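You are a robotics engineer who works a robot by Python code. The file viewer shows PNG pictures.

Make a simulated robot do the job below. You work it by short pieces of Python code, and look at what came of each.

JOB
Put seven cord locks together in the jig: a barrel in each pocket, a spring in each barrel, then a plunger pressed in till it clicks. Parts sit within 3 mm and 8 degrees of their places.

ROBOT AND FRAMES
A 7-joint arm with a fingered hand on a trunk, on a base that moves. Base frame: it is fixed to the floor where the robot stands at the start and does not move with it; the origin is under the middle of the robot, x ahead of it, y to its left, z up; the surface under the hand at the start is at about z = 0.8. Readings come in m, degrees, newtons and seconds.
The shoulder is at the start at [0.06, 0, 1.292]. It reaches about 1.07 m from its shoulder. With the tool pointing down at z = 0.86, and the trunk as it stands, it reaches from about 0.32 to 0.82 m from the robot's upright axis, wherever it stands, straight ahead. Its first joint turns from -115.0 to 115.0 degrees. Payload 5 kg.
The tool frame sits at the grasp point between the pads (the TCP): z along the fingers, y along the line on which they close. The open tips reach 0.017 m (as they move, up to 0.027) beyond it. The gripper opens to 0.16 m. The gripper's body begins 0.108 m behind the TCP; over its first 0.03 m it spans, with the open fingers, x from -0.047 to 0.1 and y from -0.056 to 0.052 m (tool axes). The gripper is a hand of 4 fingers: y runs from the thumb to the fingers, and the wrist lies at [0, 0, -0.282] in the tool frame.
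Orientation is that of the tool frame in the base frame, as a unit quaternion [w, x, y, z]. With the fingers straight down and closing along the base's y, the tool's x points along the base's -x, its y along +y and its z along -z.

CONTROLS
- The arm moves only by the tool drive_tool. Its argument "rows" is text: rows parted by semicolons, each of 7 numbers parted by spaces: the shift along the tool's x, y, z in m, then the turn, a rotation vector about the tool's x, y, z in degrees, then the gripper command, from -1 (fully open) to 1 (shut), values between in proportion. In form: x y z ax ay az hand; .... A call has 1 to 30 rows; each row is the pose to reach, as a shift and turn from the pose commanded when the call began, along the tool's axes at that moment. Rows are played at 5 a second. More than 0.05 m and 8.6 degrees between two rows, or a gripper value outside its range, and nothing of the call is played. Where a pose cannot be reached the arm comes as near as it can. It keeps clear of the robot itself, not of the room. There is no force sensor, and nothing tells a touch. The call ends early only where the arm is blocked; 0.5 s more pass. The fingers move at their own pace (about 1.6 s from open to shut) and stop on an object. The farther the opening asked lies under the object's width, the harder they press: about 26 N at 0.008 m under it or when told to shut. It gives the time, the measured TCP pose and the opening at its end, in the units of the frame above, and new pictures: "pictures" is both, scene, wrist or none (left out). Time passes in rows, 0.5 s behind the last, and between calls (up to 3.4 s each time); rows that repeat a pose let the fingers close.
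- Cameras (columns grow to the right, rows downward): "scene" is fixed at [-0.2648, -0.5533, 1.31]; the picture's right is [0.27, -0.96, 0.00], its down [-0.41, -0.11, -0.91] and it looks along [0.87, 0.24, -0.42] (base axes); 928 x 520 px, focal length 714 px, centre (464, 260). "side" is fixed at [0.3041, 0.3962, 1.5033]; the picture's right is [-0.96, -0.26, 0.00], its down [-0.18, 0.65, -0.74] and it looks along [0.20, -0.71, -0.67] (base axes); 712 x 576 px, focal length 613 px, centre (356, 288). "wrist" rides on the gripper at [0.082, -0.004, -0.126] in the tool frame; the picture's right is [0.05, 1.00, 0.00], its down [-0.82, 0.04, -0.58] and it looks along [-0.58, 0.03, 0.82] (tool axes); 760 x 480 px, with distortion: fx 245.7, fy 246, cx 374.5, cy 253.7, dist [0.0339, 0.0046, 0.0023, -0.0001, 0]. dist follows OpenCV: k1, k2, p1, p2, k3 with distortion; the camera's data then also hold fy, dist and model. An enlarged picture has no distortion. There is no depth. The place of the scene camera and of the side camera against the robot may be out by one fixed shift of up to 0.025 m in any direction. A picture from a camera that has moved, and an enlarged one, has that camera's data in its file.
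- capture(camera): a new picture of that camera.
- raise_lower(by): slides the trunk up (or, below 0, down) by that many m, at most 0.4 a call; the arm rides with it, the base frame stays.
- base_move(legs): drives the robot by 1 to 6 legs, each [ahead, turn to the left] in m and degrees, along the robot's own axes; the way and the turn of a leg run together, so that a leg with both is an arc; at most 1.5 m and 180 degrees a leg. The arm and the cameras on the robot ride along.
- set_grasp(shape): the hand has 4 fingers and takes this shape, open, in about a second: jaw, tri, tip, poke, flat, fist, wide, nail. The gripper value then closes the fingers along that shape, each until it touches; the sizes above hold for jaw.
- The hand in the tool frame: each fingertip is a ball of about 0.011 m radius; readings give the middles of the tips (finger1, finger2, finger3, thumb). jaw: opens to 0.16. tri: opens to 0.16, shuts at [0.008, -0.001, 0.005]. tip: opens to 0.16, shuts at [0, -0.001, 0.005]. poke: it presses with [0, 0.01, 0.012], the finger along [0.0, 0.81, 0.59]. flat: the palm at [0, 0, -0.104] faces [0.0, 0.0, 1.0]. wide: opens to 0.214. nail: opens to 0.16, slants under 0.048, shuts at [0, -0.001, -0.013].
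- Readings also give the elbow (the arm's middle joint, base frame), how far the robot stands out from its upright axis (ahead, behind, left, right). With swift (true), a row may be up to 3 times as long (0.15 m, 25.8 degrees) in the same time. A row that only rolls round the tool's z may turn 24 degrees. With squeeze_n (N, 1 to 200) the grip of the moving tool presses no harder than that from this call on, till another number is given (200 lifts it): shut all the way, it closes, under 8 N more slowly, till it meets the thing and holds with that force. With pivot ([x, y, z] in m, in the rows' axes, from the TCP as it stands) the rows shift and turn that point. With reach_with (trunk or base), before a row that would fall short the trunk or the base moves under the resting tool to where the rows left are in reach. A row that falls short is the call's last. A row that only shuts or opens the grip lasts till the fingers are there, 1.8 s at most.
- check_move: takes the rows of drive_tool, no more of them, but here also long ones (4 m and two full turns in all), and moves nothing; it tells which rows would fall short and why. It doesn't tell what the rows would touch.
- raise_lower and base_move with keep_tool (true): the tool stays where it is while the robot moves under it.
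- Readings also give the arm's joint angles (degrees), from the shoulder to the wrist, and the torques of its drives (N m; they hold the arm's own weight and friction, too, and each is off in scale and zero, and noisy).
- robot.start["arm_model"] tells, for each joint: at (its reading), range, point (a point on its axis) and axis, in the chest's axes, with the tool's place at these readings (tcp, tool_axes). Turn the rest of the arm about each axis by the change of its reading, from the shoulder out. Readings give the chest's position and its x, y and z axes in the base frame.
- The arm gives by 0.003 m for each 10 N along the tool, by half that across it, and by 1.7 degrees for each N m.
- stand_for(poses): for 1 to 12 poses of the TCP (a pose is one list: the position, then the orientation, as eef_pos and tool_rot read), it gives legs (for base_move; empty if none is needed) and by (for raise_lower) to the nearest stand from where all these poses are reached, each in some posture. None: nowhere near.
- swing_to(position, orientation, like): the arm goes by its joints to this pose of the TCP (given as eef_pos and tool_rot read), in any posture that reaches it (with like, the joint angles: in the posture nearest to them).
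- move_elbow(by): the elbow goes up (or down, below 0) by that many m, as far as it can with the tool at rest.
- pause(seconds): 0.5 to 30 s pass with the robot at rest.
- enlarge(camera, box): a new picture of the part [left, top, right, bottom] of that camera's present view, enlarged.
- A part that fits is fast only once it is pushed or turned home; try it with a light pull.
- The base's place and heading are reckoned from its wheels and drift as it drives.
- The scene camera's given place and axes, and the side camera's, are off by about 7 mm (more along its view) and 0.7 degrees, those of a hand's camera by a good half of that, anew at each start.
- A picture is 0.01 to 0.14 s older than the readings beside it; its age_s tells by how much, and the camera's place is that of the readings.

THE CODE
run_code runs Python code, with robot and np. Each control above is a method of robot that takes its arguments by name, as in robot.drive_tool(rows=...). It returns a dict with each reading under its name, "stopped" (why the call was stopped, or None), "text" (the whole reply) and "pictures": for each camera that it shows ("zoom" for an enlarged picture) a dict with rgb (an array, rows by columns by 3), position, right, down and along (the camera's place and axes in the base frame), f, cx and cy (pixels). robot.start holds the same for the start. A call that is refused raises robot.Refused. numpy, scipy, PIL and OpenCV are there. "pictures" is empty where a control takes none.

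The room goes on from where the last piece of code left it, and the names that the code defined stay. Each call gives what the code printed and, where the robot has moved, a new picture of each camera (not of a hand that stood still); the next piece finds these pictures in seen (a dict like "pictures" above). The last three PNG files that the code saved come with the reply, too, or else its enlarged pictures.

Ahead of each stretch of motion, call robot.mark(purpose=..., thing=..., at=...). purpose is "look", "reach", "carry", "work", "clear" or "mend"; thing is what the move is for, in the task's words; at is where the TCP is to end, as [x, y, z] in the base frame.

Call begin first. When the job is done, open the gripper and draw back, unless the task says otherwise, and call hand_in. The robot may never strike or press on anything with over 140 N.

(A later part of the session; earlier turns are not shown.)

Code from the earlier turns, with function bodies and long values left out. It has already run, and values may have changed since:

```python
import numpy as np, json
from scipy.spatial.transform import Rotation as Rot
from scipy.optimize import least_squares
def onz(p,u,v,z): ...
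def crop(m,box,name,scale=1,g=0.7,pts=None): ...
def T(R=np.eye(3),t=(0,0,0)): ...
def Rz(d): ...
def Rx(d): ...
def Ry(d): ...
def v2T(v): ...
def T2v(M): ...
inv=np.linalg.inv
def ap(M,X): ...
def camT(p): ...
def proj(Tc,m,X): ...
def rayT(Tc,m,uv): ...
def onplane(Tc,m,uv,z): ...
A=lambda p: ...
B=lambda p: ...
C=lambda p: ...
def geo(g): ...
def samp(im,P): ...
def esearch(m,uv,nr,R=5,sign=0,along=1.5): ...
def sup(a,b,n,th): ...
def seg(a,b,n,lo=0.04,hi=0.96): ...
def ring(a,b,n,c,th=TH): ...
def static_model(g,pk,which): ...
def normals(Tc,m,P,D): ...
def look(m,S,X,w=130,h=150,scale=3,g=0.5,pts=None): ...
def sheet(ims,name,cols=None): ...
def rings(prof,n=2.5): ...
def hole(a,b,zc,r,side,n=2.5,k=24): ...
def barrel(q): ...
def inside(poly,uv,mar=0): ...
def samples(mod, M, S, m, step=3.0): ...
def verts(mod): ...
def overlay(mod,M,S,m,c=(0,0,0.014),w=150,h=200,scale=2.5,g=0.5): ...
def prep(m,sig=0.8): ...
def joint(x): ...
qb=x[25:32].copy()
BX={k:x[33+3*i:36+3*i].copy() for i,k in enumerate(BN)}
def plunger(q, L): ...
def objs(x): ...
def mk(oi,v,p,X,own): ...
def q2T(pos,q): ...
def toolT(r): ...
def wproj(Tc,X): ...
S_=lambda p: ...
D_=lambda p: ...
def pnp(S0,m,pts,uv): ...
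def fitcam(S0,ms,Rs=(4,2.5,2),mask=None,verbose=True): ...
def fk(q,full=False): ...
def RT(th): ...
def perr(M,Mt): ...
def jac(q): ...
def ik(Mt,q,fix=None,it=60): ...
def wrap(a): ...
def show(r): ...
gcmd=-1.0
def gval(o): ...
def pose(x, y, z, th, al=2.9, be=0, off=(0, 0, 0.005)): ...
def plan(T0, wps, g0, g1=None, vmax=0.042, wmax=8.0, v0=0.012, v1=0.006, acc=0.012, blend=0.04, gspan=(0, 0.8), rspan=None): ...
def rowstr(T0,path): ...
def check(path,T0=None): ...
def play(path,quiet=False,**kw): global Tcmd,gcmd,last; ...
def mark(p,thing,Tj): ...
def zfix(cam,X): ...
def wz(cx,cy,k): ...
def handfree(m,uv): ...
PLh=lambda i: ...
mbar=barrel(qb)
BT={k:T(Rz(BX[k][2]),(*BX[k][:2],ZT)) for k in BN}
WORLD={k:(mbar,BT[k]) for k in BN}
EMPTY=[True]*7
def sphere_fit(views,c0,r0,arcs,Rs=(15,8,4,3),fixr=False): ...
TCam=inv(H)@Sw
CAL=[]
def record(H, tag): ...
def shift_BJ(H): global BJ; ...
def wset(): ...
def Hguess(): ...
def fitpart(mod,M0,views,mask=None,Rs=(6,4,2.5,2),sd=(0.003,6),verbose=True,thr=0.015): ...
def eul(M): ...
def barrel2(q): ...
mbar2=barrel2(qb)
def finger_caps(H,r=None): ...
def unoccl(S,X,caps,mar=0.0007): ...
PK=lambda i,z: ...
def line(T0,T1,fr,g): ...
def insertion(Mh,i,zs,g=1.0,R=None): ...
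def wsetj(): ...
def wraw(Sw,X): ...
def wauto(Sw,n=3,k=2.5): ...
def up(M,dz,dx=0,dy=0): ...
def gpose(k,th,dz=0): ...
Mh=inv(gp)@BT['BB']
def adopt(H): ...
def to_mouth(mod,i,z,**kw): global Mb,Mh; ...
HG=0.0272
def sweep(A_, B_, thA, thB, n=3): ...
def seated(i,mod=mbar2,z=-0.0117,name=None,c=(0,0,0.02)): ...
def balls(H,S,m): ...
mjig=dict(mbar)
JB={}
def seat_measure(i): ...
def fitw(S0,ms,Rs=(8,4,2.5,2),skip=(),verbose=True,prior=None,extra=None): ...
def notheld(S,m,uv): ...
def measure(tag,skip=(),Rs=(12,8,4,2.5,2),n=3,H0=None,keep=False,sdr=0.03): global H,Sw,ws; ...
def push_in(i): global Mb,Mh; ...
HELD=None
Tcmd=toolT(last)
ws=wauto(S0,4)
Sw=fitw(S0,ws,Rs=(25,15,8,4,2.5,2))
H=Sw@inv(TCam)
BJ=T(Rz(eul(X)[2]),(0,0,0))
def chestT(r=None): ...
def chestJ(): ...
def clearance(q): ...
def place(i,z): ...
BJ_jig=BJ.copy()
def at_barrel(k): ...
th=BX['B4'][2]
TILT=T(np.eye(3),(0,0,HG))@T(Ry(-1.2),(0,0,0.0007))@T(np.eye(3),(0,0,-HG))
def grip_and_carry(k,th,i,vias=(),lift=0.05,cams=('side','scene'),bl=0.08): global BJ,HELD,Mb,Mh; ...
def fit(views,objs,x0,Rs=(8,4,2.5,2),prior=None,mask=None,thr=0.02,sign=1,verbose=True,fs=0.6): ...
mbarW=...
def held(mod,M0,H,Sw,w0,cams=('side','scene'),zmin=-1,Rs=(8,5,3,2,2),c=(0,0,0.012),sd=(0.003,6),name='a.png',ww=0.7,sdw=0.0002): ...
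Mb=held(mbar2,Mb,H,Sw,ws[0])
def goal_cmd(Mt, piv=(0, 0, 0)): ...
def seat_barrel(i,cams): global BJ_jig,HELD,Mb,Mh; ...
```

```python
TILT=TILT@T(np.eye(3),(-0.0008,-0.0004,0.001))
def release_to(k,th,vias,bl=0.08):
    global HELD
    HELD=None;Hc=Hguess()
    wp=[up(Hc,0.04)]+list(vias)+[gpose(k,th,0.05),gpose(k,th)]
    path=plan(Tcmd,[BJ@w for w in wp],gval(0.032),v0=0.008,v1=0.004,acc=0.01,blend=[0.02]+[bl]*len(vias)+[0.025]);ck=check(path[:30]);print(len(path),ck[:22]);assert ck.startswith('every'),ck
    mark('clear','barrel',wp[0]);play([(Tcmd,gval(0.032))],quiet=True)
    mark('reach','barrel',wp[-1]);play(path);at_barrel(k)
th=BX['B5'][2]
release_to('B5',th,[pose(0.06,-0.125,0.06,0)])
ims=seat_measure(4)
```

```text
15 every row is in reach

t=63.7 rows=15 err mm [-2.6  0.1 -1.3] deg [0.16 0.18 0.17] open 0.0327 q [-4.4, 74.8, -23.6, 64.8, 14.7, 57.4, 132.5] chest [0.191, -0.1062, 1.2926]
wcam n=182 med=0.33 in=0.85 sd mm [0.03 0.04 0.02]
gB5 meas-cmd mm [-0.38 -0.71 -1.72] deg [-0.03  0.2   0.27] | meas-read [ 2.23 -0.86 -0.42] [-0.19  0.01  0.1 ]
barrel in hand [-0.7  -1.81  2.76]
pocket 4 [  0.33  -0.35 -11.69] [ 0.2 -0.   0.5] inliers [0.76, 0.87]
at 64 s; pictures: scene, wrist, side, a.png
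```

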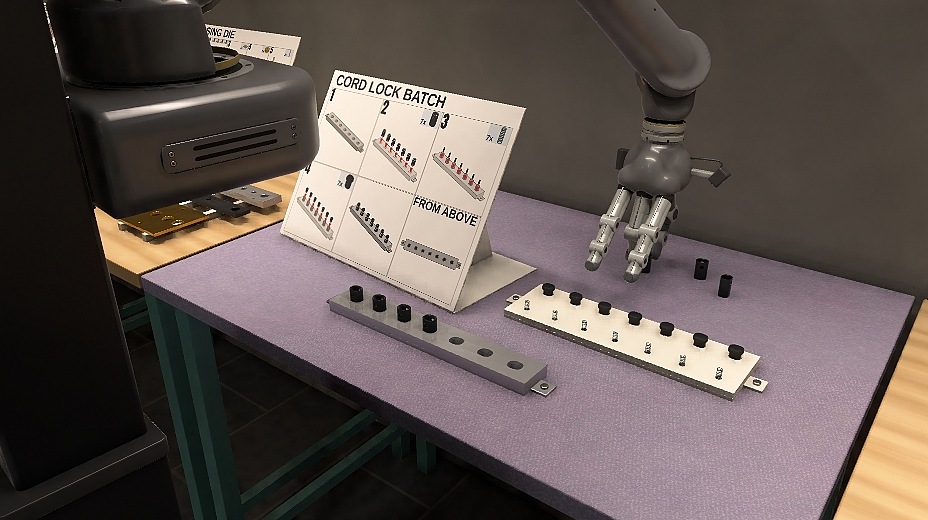

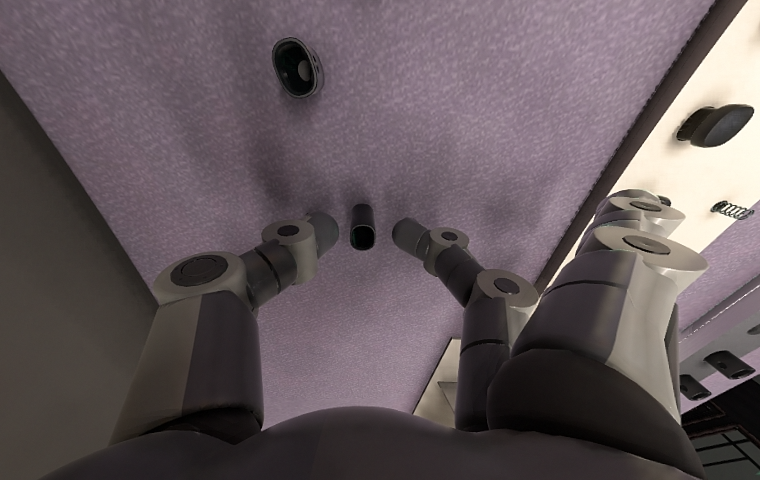

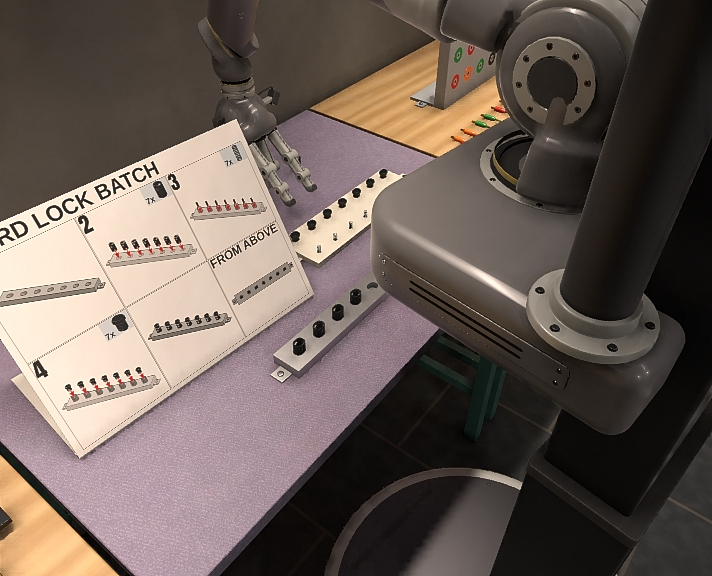

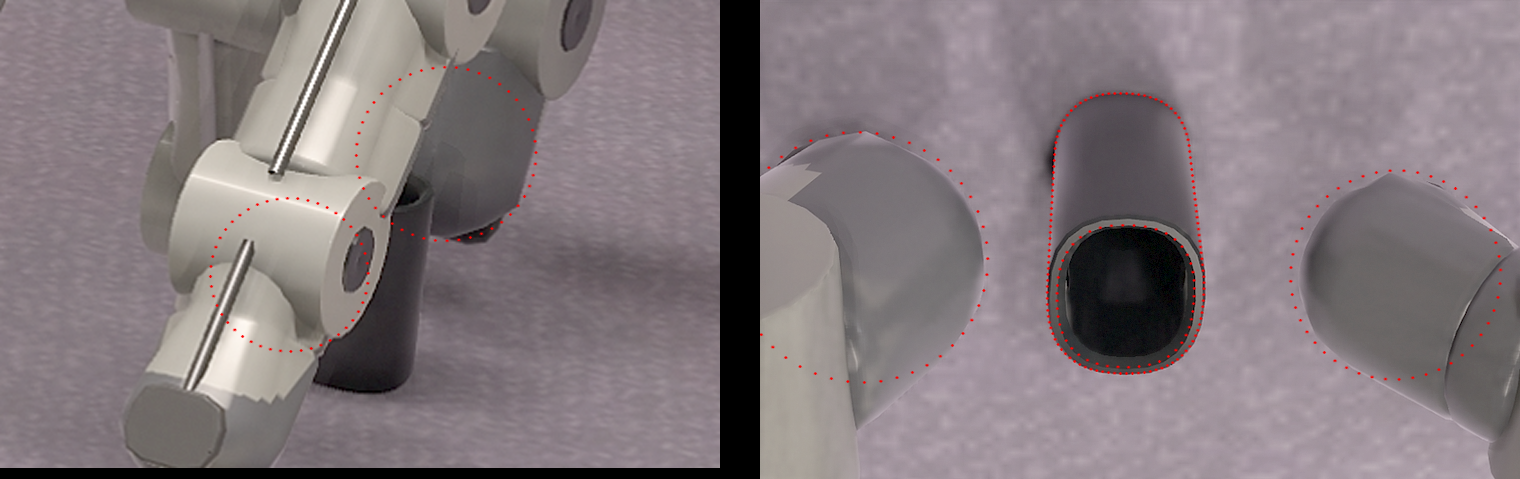

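```python
grip_and_carry('B5',th,5,vias=[pose(0.08,-0.125,0.06,0)],cams=('scene',))
```

```text
0.0123 [[0.0304, 0.1056, -0.0005], [-0.0001, 0.0157, 0.0062], [-0.0304, 0.1047, -0.0007], [-0.0005, -0.0179, 0.004]]
15 every row is in reach
fingerti
t=69.3 rows=15 err mm [-2.1  1.7 -1. ] deg [0.02 0.03 0.28] open 0.0122 q [10.2, 46.9, 0.1, 138.6, 41.9, -2.2, 122.0] chest [0.1918, -0.1062, 1.2933]
[[0.0303, 0.0943, 0.0041], [-0.0001, 0.0157, 0.0062], [-0.0304, 0.0954, 0.0043], [-0.0005, -0.0179, 0.004]]
wcam n=402 med=0.13 in=0.88 sd mm [0.03 0.03 0.02]
hovp5 meas-cmd mm [ 0.12  0.9  -1.2 ] deg [0.02 0.17 0.11] | meas-read [ 2.19 -0.78 -0.17] [-0.    0.14 -0.18]
fit [(0, 137, 0.19, 0.96), (1, 98, 0.18, 0.89)]
part mm [ -0.7  -43.72   2.44] deg [ 0.03 -0.4  -0.51] wrist disagrees [ 0.19 -0.05  0.18]
at 69 s; pictures: scene, wrist, side, a.png
```

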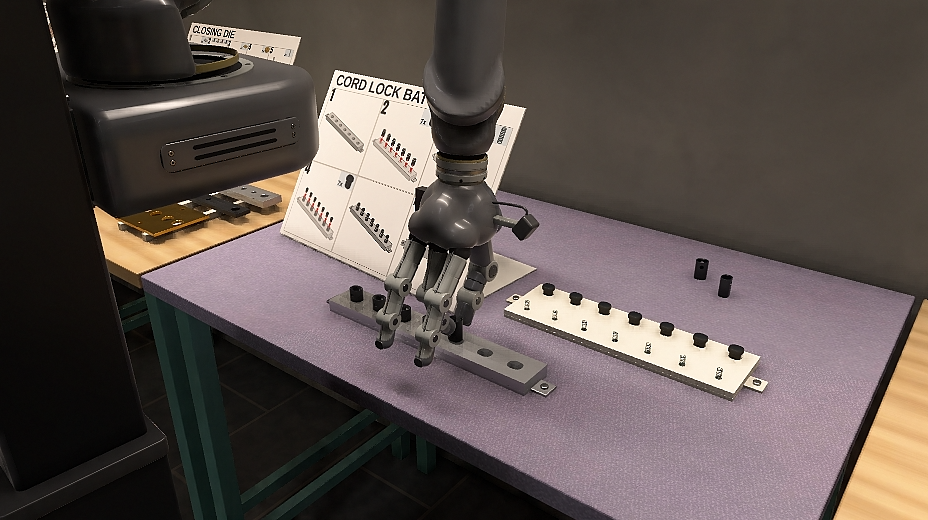

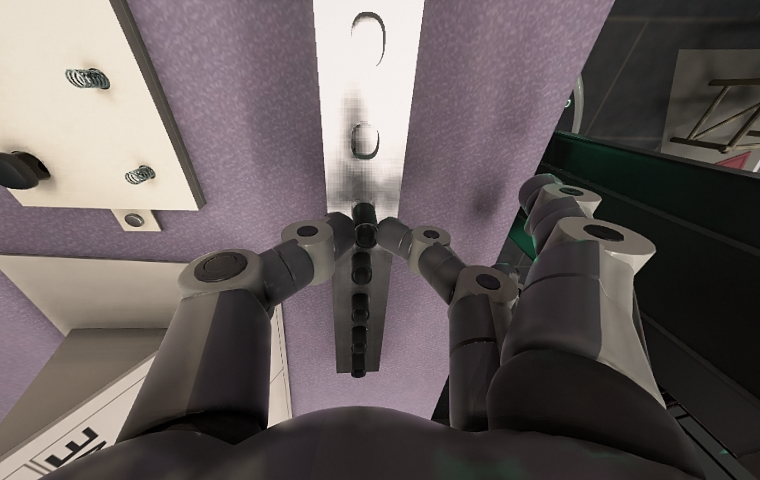

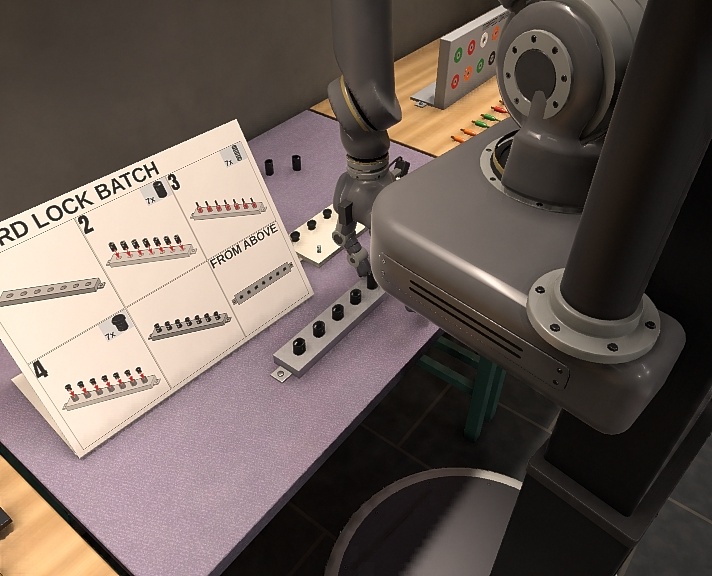

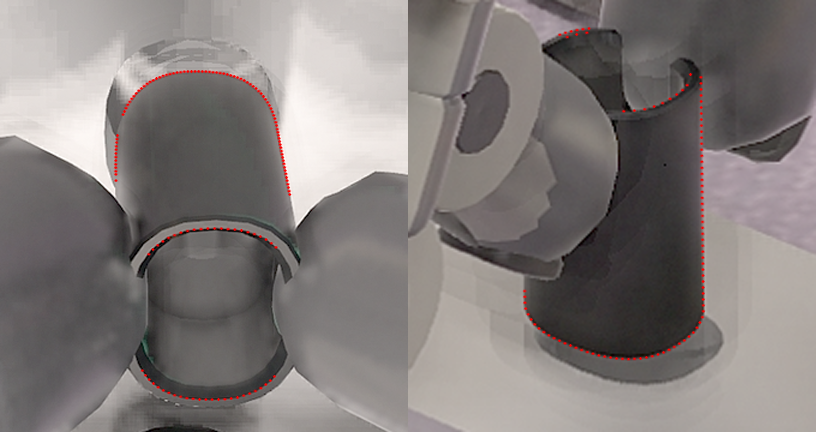

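```python
def seat_barrel(i,cams):
    global Mh,Mb,HELD,BJ_jig
    for it in range(2):
        d=Mb[:2,3]-PK(i,0)[:2,3];ea=eul(Mb)
        Mh=inv(H)@Mb;HELD=(mbar,Mh);shift_BJ(H)
        if np.abs(d).max()<(0.0005 if it==0 else 0.00075) and np.abs(ea[:2]).max()<1.2 and abs(ea[2])<2.5: break
        if it==1: print('not lined up');return False
        play(line(Tcmd,goal_cmd(PK(i,0.0018)),[0.6,1.0],gcmd));measure('mouth%d'%i,n=2,Rs=(8,4,2.5,2));Mb=held(mbar2,H@Mh,H,Sw,ws[0],Rs=(3,2,2),cams=cams,name=None)
    BJ_jig=BJ.copy()
    zend=max(-0.0118,0.0192-(H[2,3]-Mb[2,3]))
    zs=[z for z in (0.0022,0.0006,-0.0015,-0.005,zend+0.002,zend) if z<Mb[2,3]-0.0006]
    play([(goal_cmd(PK(i,z)),gcmd) for z in zs]);EMPTY[i-1]=False
    measure('in%d'%i,n=2,Rs=(8,4,2.5,2));Mb=held(mbar2,H@Mh,H,Sw,ws[0],zmin=0.001,c=(0,0,0.02),name='b.png',Rs=(4,3,2,2),cams=cams);return True
seat_barrel(5,('scene',))
```

```text
t=69.8 rows=2 err mm [-2.4 -0.   0.2] deg [0.17 0.06 0.12] open 0.0122 q [10.5, 46.9, 0.0, 138.4, 41.7, -1.9, 121.7] chest [0.1918, -0.1065, 1.2933]
wcam n=315 med=0.12 in=0.90 sd mm [0.04 0.03 0.02]
mouth5 meas-cmd mm [-0.04 -1.38  0.49] deg [0.1  0.18 0.09] | meas-read [ 2.36 -1.35  0.27] [-0.07  0.12 -0.03]
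fit [(0, 124, 0.19, 0.97), (1, 99, 0.11, 0.87)]
part mm [ -0.08 -46.3    2.24] deg [ 0.1  -0.34 -0.13] wrist disagrees [ 0.2  -0.07  0.18]
not lined up
at 70 s; pictures: scene, wrist, side, 268_zoom.png, 269_zoom.png, 270_zoom.png
```

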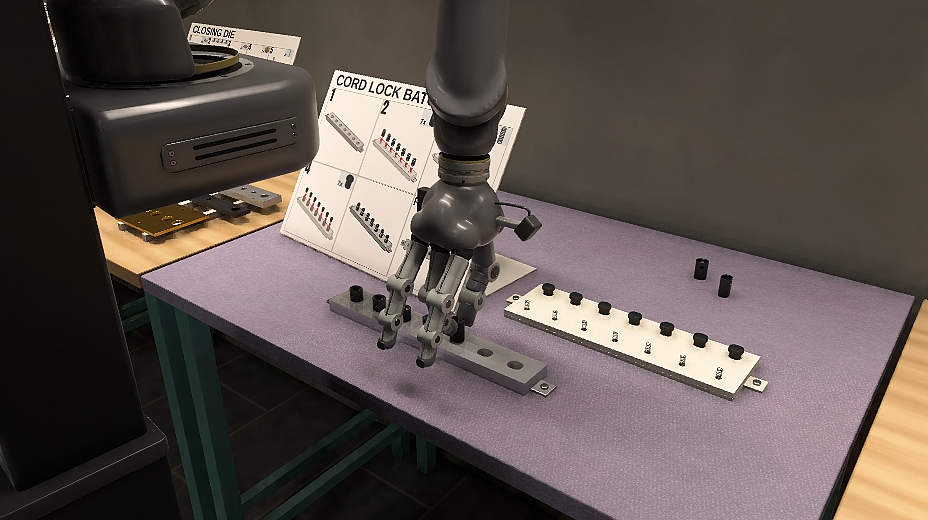

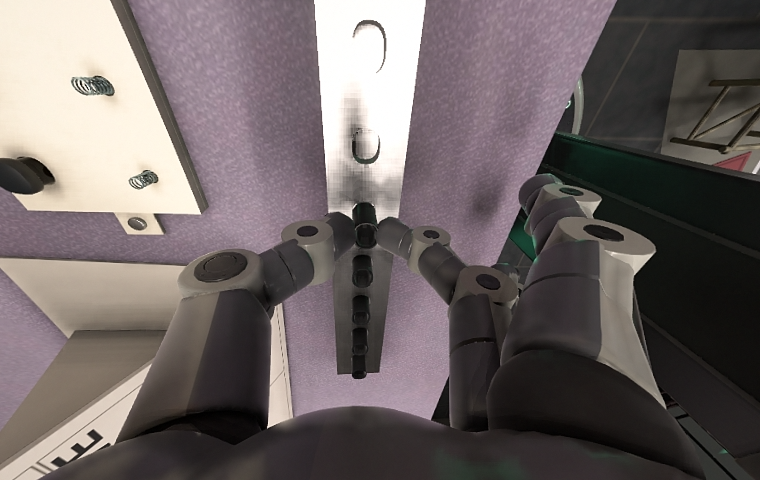

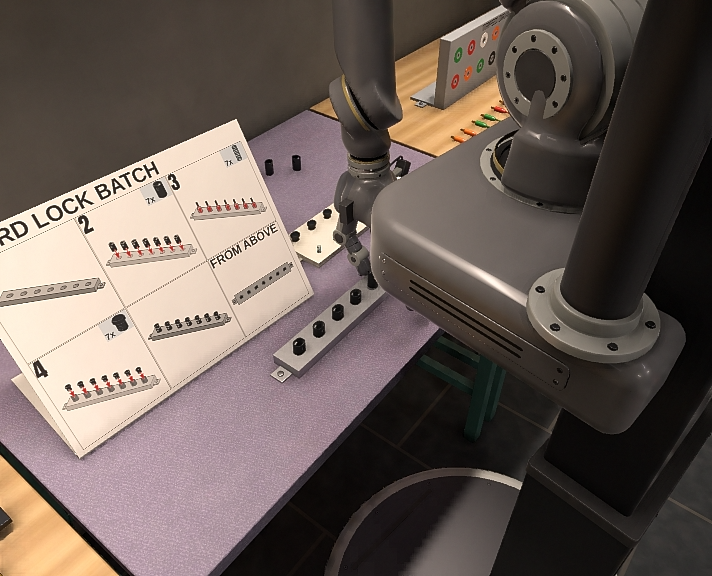

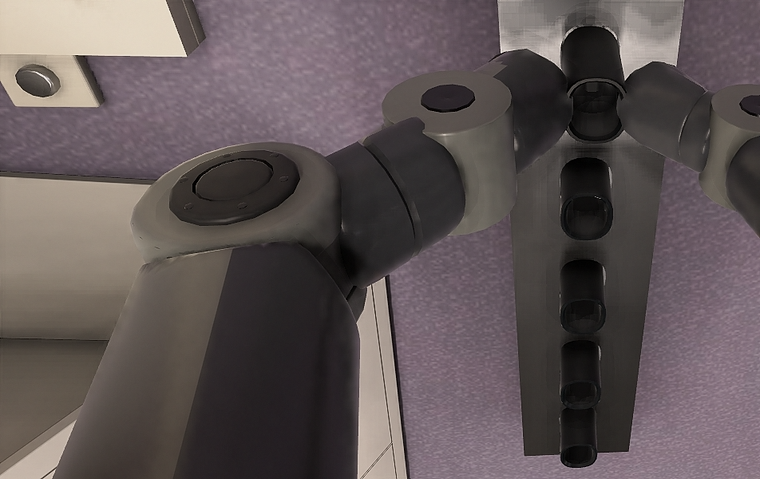

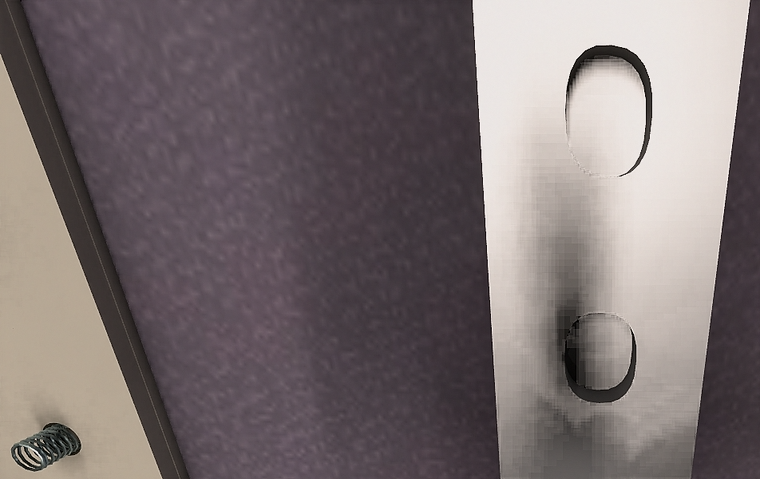

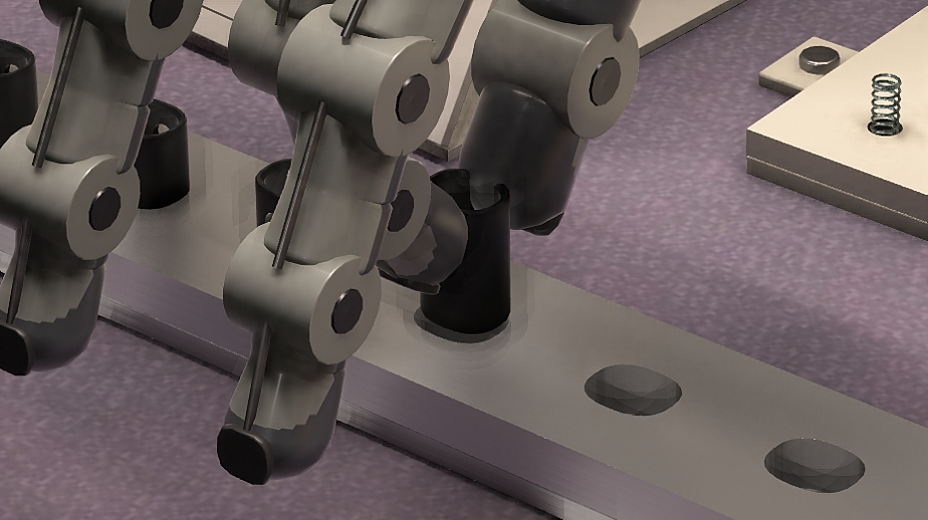

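```python
def table():
    prev=None
    for c in CAL:
        after=[d['tag'] for d in CAL].index('afterbase')<=CAL.index(c) if False else c['r']['clock']>48
        R=Rz(-22.395 if after else -22.667);ref=np.array([0.4828,-0.2852,0.819]) if after else np.array([0.478,-0.287,0.8177])
        o=c['H'][:3,3]-R.T@(c['cmd'][:3,3]-ref);o2=c['H'][:3,3]-R.T@(np.array(c['r']['eef_pos'])-ref)
        o3=(c['H']@TCam)[:3,3]-R.T@(c['camT'][:3,3]-ref) if 'camT' in c else np.zeros(3)
        mv=R.T@(c['cmd'][:3,3]-prev) if prev is not None else np.zeros(3);prev=c['cmd'][:3,3]
        print('%-10s t=%5.1f'%(c['tag'],c['r']['clock']),'true-cmd',(o*1000).round(1),'true-read',(o2*1000).round(1),'true-pic',(o3*1000).round(1),'move',(mv*1000).round(1))
table()
```

```text
hovBC      t=  4.2 true-cmd [1.2 0.6 0.1] true-read [ 1.4 -1.5 -1.6] true-pic [0. 0. 0.] move [0. 0. 0.]
graspBC    t=  5.5 true-cmd [-0.3  0.8 -0.6] true-read [-0.4 -0.6 -0.8] true-pic [0. 0. 0.] move [ -3.3   6.5 -34.8]
graspBC2   t=  6.4 true-cmd [-0.3  0.4  0.2] true-read [-0.1 -0.1  0.2] true-pic [0. 0. 0.] move [ 1.5 -0.2  0.7]
graspBC2   t=  6.4 true-cmd [-0.3  0.5  0. ] true-read [-0. -0. -0.] true-pic [0. 0. 0.] move [0. 0. 0.]
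liftBC     t=  8.1 true-cmd [-0.8  0.7  0. ] true-read [ 0.  -0.1 -0.9] true-pic [0. 0. 0.] move [ 0.  0. 30.]
hovp3      t= 10.8 true-cmd [-0.6  0.5 -0.5] true-read [ 0.5 -1.1 -1. ] true-pic [0. 0. 0.] move [ 23.8 283.7  -8.4]
inp3       t= 12.1 true-cmd [-0.   0.1 -0.1] true-read [-0.2 -1.1 -2. ] true-pic [0. 0. 0.] move [ -0.2   0.2 -15.7]
gBB        t= 17.7 true-cmd [-1.3  0.5  0.1] true-read [ 1.  -0.7 -0.1] true-pic [0. 0. 0.] move [-82.2 114.3  -6.5]
hovp2      t= 24.0 true-cmd [-0.1  0.1  0. ] true-read [ 0.1 -0.1 -1.8] true-pic [0. 0. 0.] move [ 82.6 -69.   21.2]
hovp2      t= 24.0 true-cmd [ 0.5 -0.1 -0.1] true-read [ 0.7 -0.3 -1.8] true-pic [-6.7  4.3  0.1] move [0. 0. 0.]
mouth2     t= 24.5 true-cmd [ 0.5 -0.3  0.1] true-read [ 0.8 -0.2 -1.8] true-pic [-6.5  2.8 -0. ] move [-0.1  0.2 -3. ]
in2        t= 25.5 true-cmd [0.3 0.4 2. ] true-read [-0.9 -0.1 -1.5] true-pic [-6.5  4.4 -0.2] move [ -0.    0.3 -14. ]
gBA        t= 31.9 true-cmd [-1.6  1.2 -1.7] true-read [ 0.1 -0.2 -2. ] true-pic [ 0.3 -6.7 -0.9] move [-51.2 314.6  -3.5]
hovp1      t= 39.3 true-cmd [-0.6 -0.2 -0.8] true-read [ 0.6 -0.7 -1.9] true-pic [-7.   3.7 -0.2] move [  49.5 -269.5   21.9]
mouth1     t= 40.1 true-cmd [-0.2  0.4 -0.2] true-read [ 0.3 -0.8 -1.9] true-pic [-5.5  4.   0. ] move [ 1.5  0.9 -3.3]
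mouth1     t= 40.9 true-cmd [-0.   0.1 -0. ] true-read [-0.9 -0.7 -0.6] true-pic [-6.5  4.6  0.1] move [-0.2 -0.5 -0.5]
in1        t= 42.3 true-cmd [-0.3 -0.6  0.6] true-read [-0.1 -1.1 -0.1] true-pic [-5.6  3.8  0.4] move [ -0.4   0.5 -13.5]
afterbase  t= 48.5 true-cmd [-0. -0. -0.] true-read [-0. -0. -0.] true-pic [0. 0. 0.] move [ 159.  -317.    64.6]
gB4        t= 51.2 true-cmd [-0.9  0.1  0.5] true-read [-0.1 -0.7  3.3] true-pic [-2.   6.6  2.7] move [278.7  85.6 -67.7]
hovp4      t= 57.0 true-cmd [-0.6  0.8  2. ] true-read [ 0.2 -1.1  0.1] true-pic [-6.5  5.4  0.9] move [-435.    98.9   21. ]
mouth4     t= 57.7 true-cmd [-1.4  0.9  1. ] true-read [ 0.   0.2 -0.2] true-pic [-6.3  3.1  1.7] move [ 2.3 -0.6 -5.8]
in4        t= 58.7 true-cmd [-0.3  0.6  2.4] true-read [ 0.2 -0.7 -0.9] true-pic [-5.7  5.5  1.9] move [  0.7  -0.2 -12.5]
gB5        t= 63.7 true-cmd [-1.7  0.2 -0.7] true-read [0.9 0.  0.5] true-pic [-6.   4.7  0.7] move [ 361.3 -133.7   -3.7]
hovp5      t= 69.3 true-cmd [-1.2  1.8 -0.2] true-read [0.8 0.1 0.8] true-pic [-5.5  4.3  1.2] move [-362.2   88.9   20. ]
mouth5     t= 69.8 true-cmd [-1.3  0.4  0.3] true-read [1.1 0.4 0. ] true-pic [-5.5  5.4  1.3] move [ 0.7 -1.3 -0.6]
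at 70 s; pictures: none, as the robot has not moved
```

```python
STAND={'t0':48,'R':BJ[:3,:3].copy()}
def local_off(p,rad=0.12):
    # mean of (command - measured) over the free stops near p from this stand, in the base frame
    L=[c['cmd'][:3,3]-STAND['R']@c['H'][:3,3] for c in CAL if c['r']['clock']>STAND['t0'] and not c['tag'].startswith(('in','press','enter')) and np.linalg.norm(c['H'][:3,3]-p)<rad]
    return np.mean(L,0),len(L)
def goal2(Mt,piv=(0,0,0),wlast=0.45):
    G_=goal_cmd(Mt,piv);m,n=local_off(H[:3,3]);now=Tcmd[:3,3]-STAND['R']@H[:3,3]
    G_[:3,3]+=(m-now)*(1-wlast);return G_
def seat_barrel(i,cams):
    global Mh,Mb,HELD,BJ_jig,BJ
    Mh=inv(H)@Mb;HELD=(mbar,Mh);BJ=T(STAND['R'],local_off(H[:3,3])[0]);BJ_jig=BJ.copy()
    z0=Mb[2,3];zs=[z for z in (max(0.0022,z0-0.002),0.0012,-0.0005,-0.0027)]
    play([(goal2(PK(i,z)),gcmd) for z in zs]);EMPTY[i-1]=False
    measure('enter%d'%i,n=2,Rs=(8,4,2.5,2));Mb=held(mbar2,H@Mh,H,Sw,ws[0],zmin=0.0005,c=(0,0,0.016),Rs=(4,3,2,2),cams=cams)
    if Mb[2,3]>-0.001: print('caught on the edge');return False
    return finish_barrel(i,cams)
def finish_barrel(i,cams):
    global Mh,Mb
    Mh=inv(H)@Mb;zend=max(-0.0118,0.0192-(H[2,3]-Mb[2,3]));z0=Mb[2,3]
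    play([(up(Tcmd,(zend-z0)*f),gcmd) for f in(0.4,0.8,1)])
    measure('in%d'%i,n=2,Rs=(8,4,2.5,2));Mb=held(mbar2,H@Mh,H,Sw,ws[0],zmin=0.001,c=(0,0,0.02),name='b.png',Rs=(4,3,2,2),cams=cams);return True
seat_barrel(5,('scene',))
```

```text
t=70.8 rows=4 err mm [-1.8 -0.7 -0.5] deg [0.08 0.13 0.12] open 0.0123 q [11.2, 48.0, 0.7, 138.0, 41.8, -2.9, 121.9] chest [0.1919, -0.1064, 1.2933]
wcam n=296 med=0.13 in=0.87 sd mm [0.04 0.03 0.02]
enter5 meas-cmd mm [-0.19 -1.38 -1.19] deg [0.09 0.24 0.04] | meas-read [ 1.6  -0.72 -0.72] [ 0.01  0.12 -0.08]
fit [(0, 62, 0.15, 1.0), (1, 51, 0.22, 0.78)]
part mm [ -0.11 -45.62  -3.69] deg [ 1.27 -0.14 -0.59] wrist disagrees [0.09 0.03 0.15]
t=71.8 rows=3 err mm [-1.7  0.   0.1] deg [0.01 0.03 0.12] open 0.0122 q [12.0, 49.3, 1.4, 137.3, 42.0, -3.9, 122.0] chest [0.1918, -0.1063, 1.2933]
wcam n=291 med=0.15 in=0.88 sd mm [0.04 0.03 0.02]
in5 meas-cmd mm [ 0.5  -1.41 -0.55] deg [0.08 0.17 0.1 ] | meas-read [ 2.15 -1.45 -0.62] [ 0.06  0.14 -0.03]
fit [(0, 50, 0.17, 1.0), (1, 39, 0.36, 0.77)]
part mm [  0.35 -45.28 -10.64] deg [ 1.95  0.26 -0.52] wrist disagrees [0.07 0.03 0.12]
at 72 s; pictures: scene, wrist, side, a.png, b.png
```

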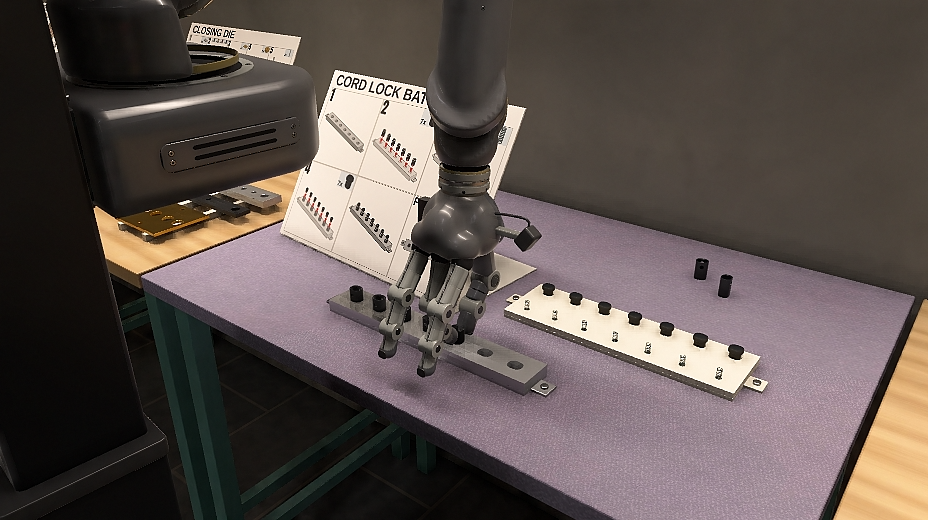

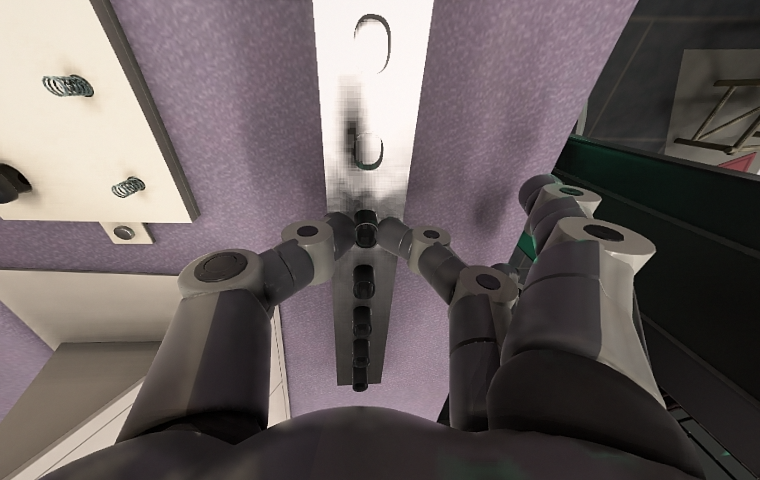

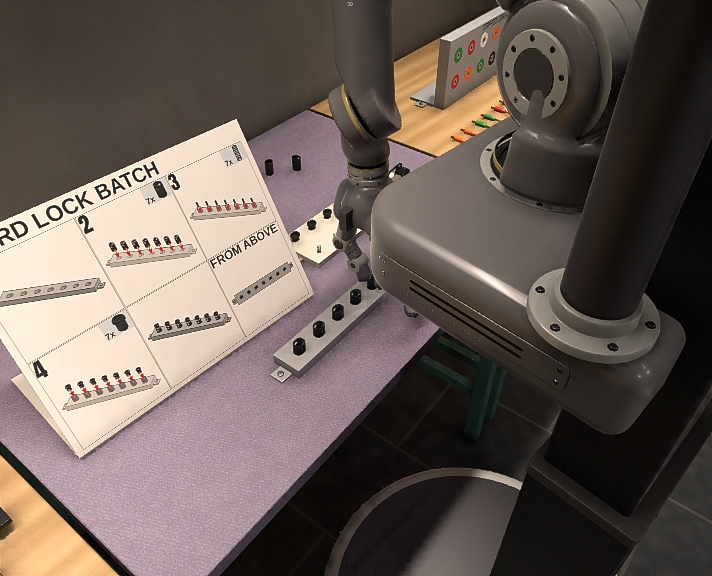

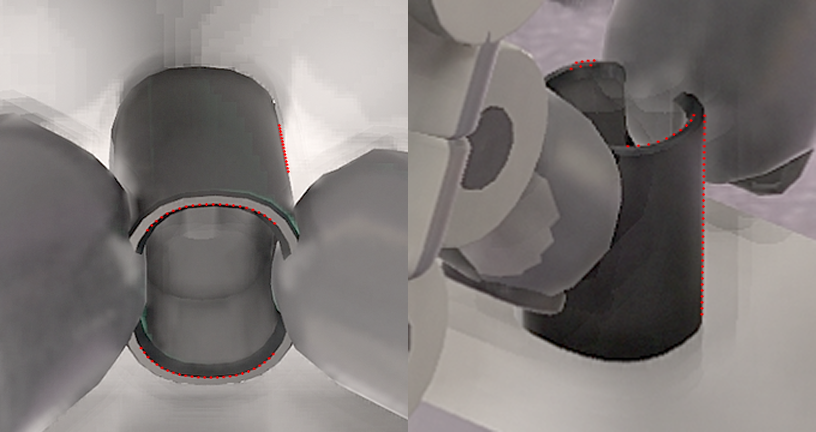

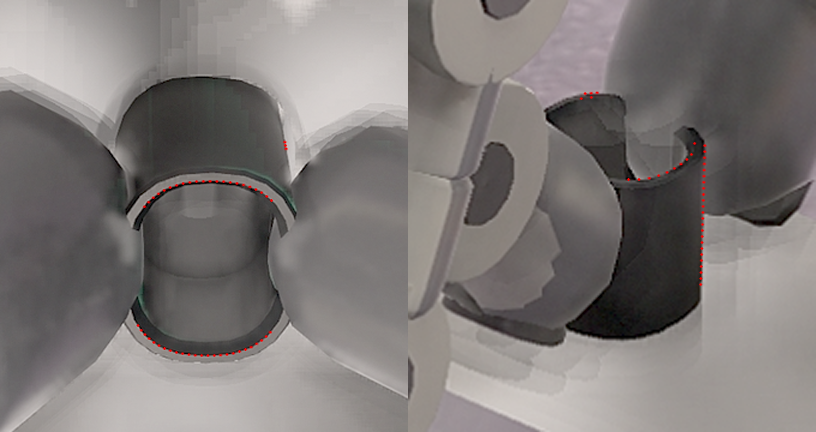

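```python
def seated(i,mod=mbar2,z=-0.0117,c=(0,0,0.02),cams=('side','scene')):
    M0=PK(i,z);views=[zfix(cm,ap(M0,np.array(c))) for cm in cams]
    M=fitpart(mod,M0,views,mask=lambda oi,v,p,X,own:X[:,2]>0.001,Rs=(5,3,2,2),verbose=False,sd=(0.002,4) if len(cams)>1 else (0.0004,1))
    print('pocket',i,((M[:3,3]-PK(i,0)[:3,3])*1000).round(2),eul(M).round(1),'inliers',[round(float((abs(e)<1).mean()),2) for e in fit.r])
    return M,[overlay(mod,M,S,m,c=c,w=130,h=150,scale=2) for S,m in views]
def seat_measure(i,cams=('side','scene')):
    M,ims=seated(i,cams=cams);JB[i]=M;WORLD['J%d'%i]=(mjig,M);return ims
th=BX['B6'][2]-360
release_to('B6',th,[pose(0.07,-0.13,0.06,4)])
ims=seat_measure(5,('scene',))
```

```text
16 every row is in reach

t=77.0 rows=16 err mm [-0.9  1.5 -1.4] deg [ 0.08  0.05 -0.08] open 0.0327 q [5.1, 82.6, -21.5, 45.0, 4.9, 67.8, 112.6] chest [0.1917, -0.1077, 1.2915]
wcam n=199 med=0.18 in=0.86 sd mm [0.02 0.04 0.04]
gB6 meas-cmd mm [ 0.83  0.11 -1.19] deg [ 0.02  0.09 -0.08] | meas-read [ 1.77 -1.36  0.22] [-0.07  0.03 -0.  ]
barrel in hand [-0.17 -0.63  3.35]
pocket 5 [  0.13  -0.31 -11.44] [0. 0. 0.] inliers [0.88]
at 77 s; pictures: scene, wrist, side, a.png
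```

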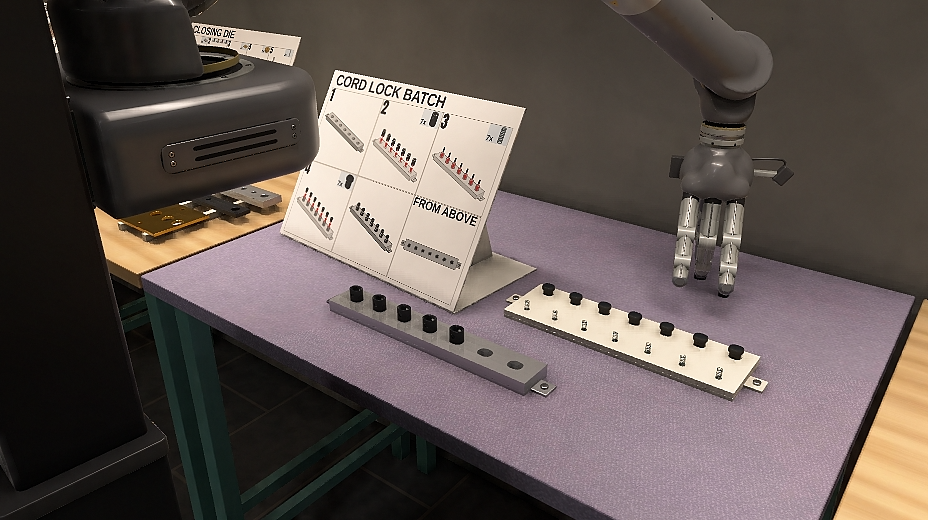

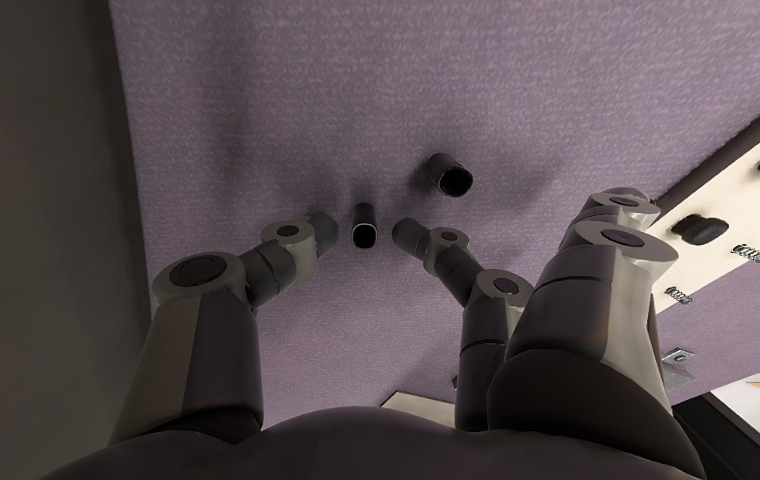

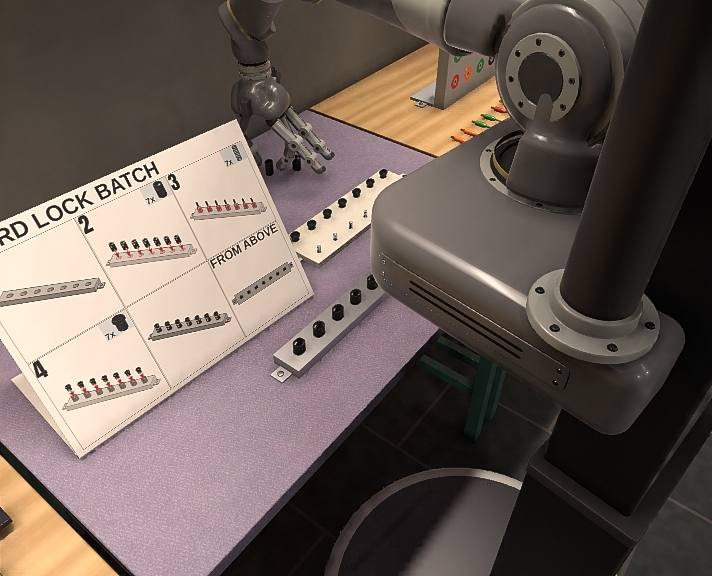

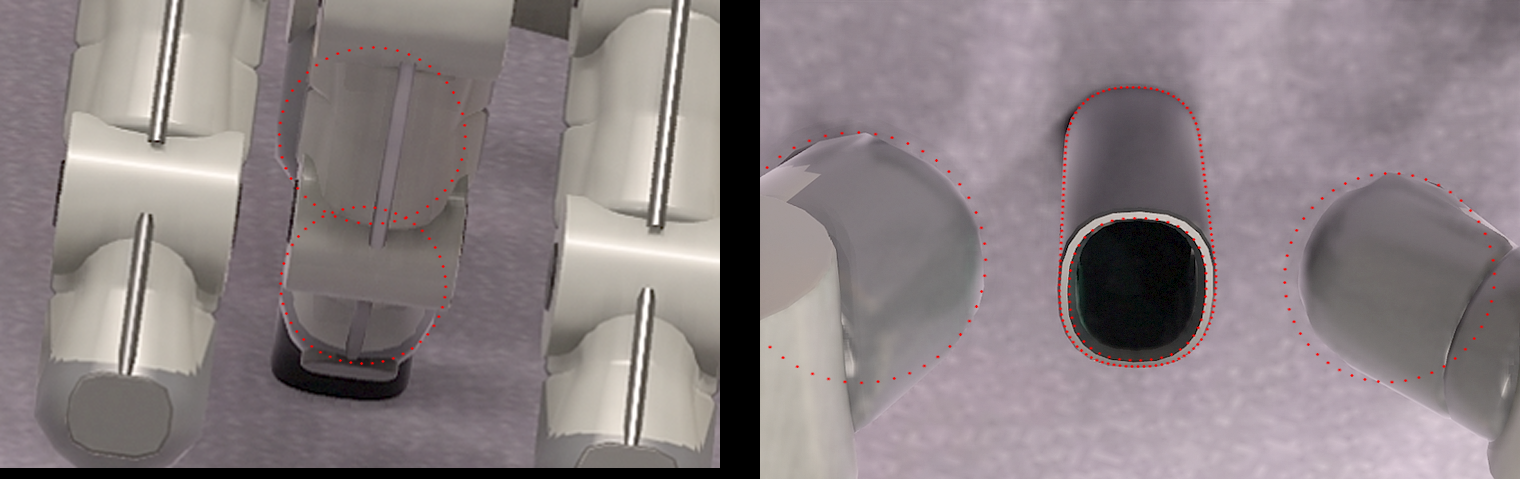

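```python
grip_and_carry('B6',th,6,vias=[],cams=('scene',))
```

```text
0.0126 [[0.0303, 0.104, 0.0006], [-0.0004, 0.0147, 0.0057], [-0.0298, 0.1059, -0.0006], [0.0002, -0.0197, 0.004]]
16 every row is in reach
fingerti
t=82.8 rows=16 err mm [-1.3 -0.2 -0. ] deg [ 0.38  0.19 -0.14] open 0.0125 q [14.7, 46.9, -3.2, 136.2, 39.5, 1.5, 115.8] chest [0.1914, -0.108, 1.292]
[[0.0301, 0.0987, 0.0038], [-0.0004, 0.0147, 0.0057], [-0.0298, 0.1059, -0.0006], [0.0002, -0.0197, 0.004]]
wcam n=373 med=0.14 in=0.87 sd mm [0.03 0.04 0.02]
hovp6 meas-cmd mm [-0.07 -1.16 -0.59] deg [ 0.19  0.24 -0.07] | meas-read [ 1.23 -0.98 -0.55] [-0.2   0.04  0.07]
fit [(0, 142, 0.23, 0.98), (1, 95, 0.15, 0.88)]
part mm [ -0.46 -90.88   3.32] deg [ 0.29  0.57 -1.62] wrist disagrees [ 0.18 -0.06  0.16]
at 83 s; pictures: scene, wrist, side, a.png
```

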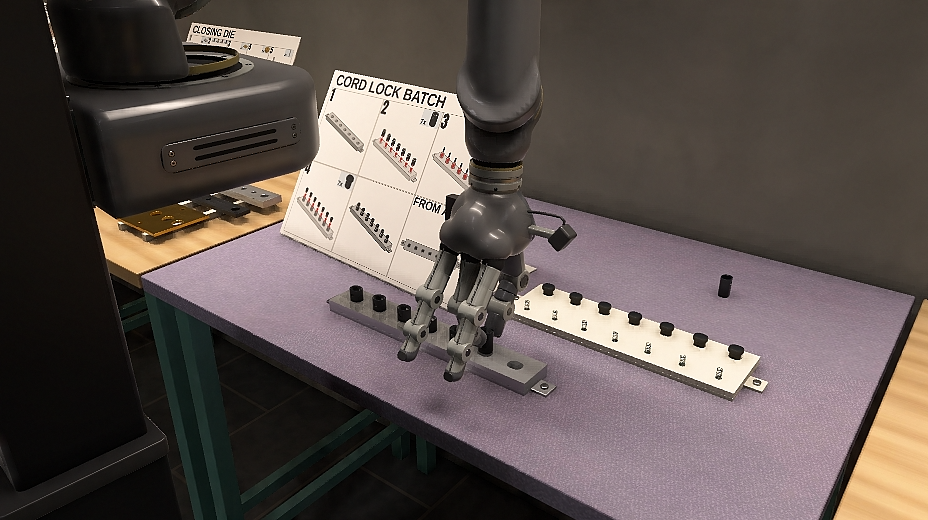

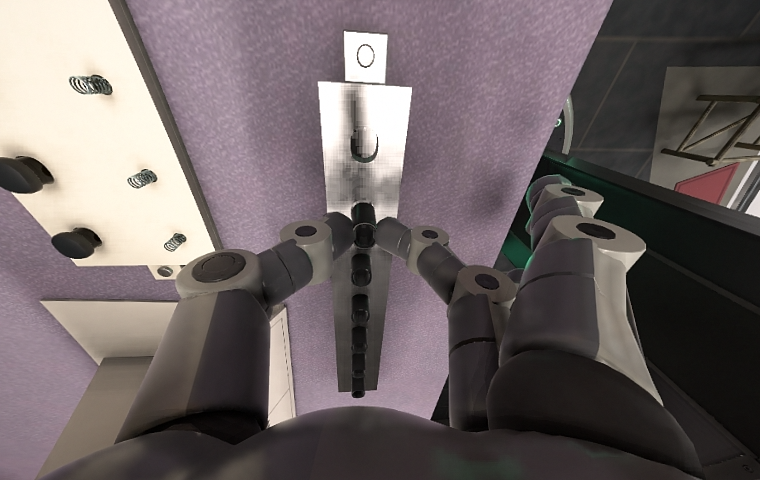

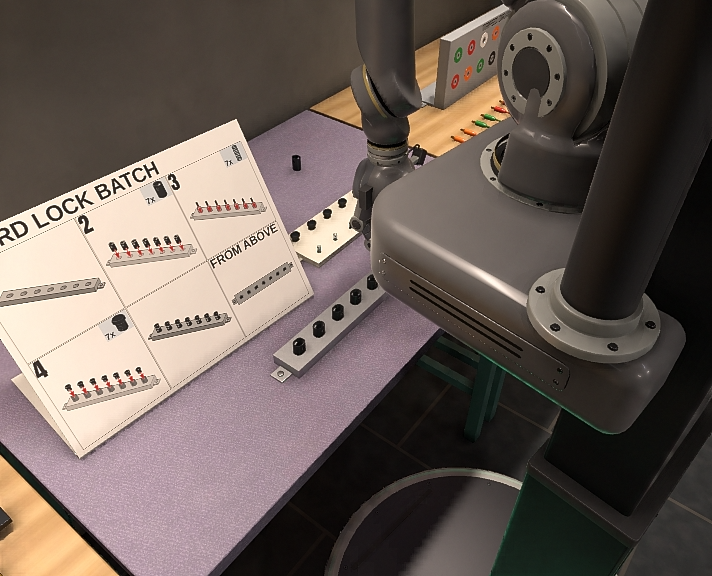

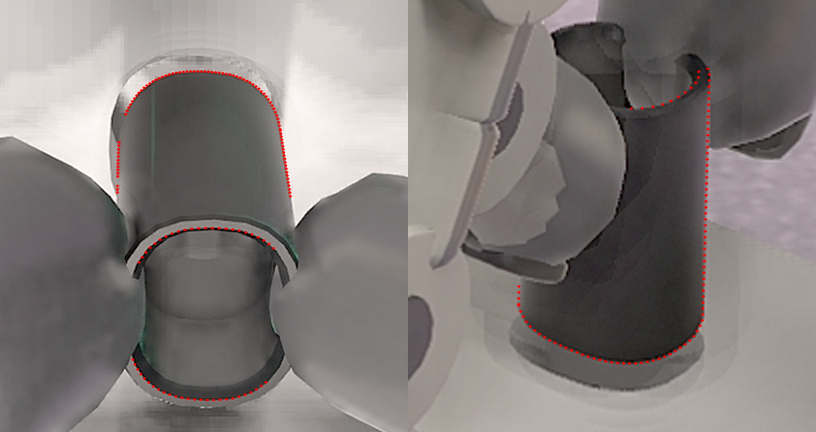

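```python
def goal_cmd(Mt,piv=(0,0,0),tt=0.9,ty=1.2):
    Mt=Mt.copy();ea=eul(inv(Mt)@Mb);piv=np.array(piv,float);p=ap(Mt,piv)
    keep=[ea[0] if abs(ea[0])<tt else 0,ea[1] if abs(ea[1])<tt else 0,ea[2] if abs(ea[2])<ty else 0]
    Mt[:3,:3]=Mt[:3,:3]@Rot.from_euler('xyz',keep,degrees=True).as_matrix();Mt[:3,3]=p-Mt[:3,:3]@piv
    Hn=Mt@inv(Mb)@H
    return T(BJ[:3,:3]@Hn[:3,:3]@H[:3,:3].T@BJ[:3,:3].T@Tcmd[:3,:3],Tcmd[:3,3]+BJ[:3,:3]@(Hn[:3,3]-H[:3,3]))
def goal2(Mt,piv=(0,0,0),wlast=0.75,**kw):
    G_=goal_cmd(Mt,piv,**kw);m,n=local_off(H[:3,3]);now=Tcmd[:3,3]-STAND['R']@H[:3,3]
    G_[:3,3]+=(m-now)*(1-wlast);return G_
ok=seat_barrel(6,('scene',))
```

```text
t=83.9 rows=4 err mm [-0.7 -0.4  0.7] deg [ 0.34  0.26 -0.2 ] open 0.0125 q [15.0, 47.8, -2.7, 135.7, 39.1, 0.8, 115.2] chest [0.1915, -0.1078, 1.292]
wcam n=300 med=0.14 in=0.83 sd mm [0.04 0.03 0.02]
enter6 meas-cmd mm [ 0.61 -0.47  0.24] deg [ 0.21  0.26 -0.21] | meas-read [ 1.34 -0.05 -0.46] [-0.13 -0.   -0.01]
fit [(0, 77, 0.27, 0.97), (1, 47, 0.31, 0.81)]
part mm [  0.32 -89.97  -2.16] deg [-0.14  1.25 -1.39] wrist disagrees [0.13 0.   0.18]
t=84.8 rows=3 err mm [-1.7  0.5  0.9] deg [ 0.34  0.26 -0.2 ] open 0.0125 q [16.2, 49.3, -1.5, 135.2, 39.5, -0.8, 115.3] chest [0.1916, -0.1078, 1.292]
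wcam n=279 med=0.16 in=0.80 sd mm [0.04 0.04 0.02]
in6 meas-cmd mm [-0.06 -0.51  0.42] deg [ 0.24  0.15 -0.23] | meas-read [ 1.6  -1.02 -0.47] [-0.11 -0.11 -0.03]
fit [(0, 55, 0.13, 1.0), (1, 34, 0.33, 0.71)]
part mm [ -0.01 -89.68 -10.76] deg [0.56 0.67 0.53] wrist disagrees [ 0.08 -0.03  0.07]
at 85 s; pictures: scene, wrist, side, a.png, b.png
```

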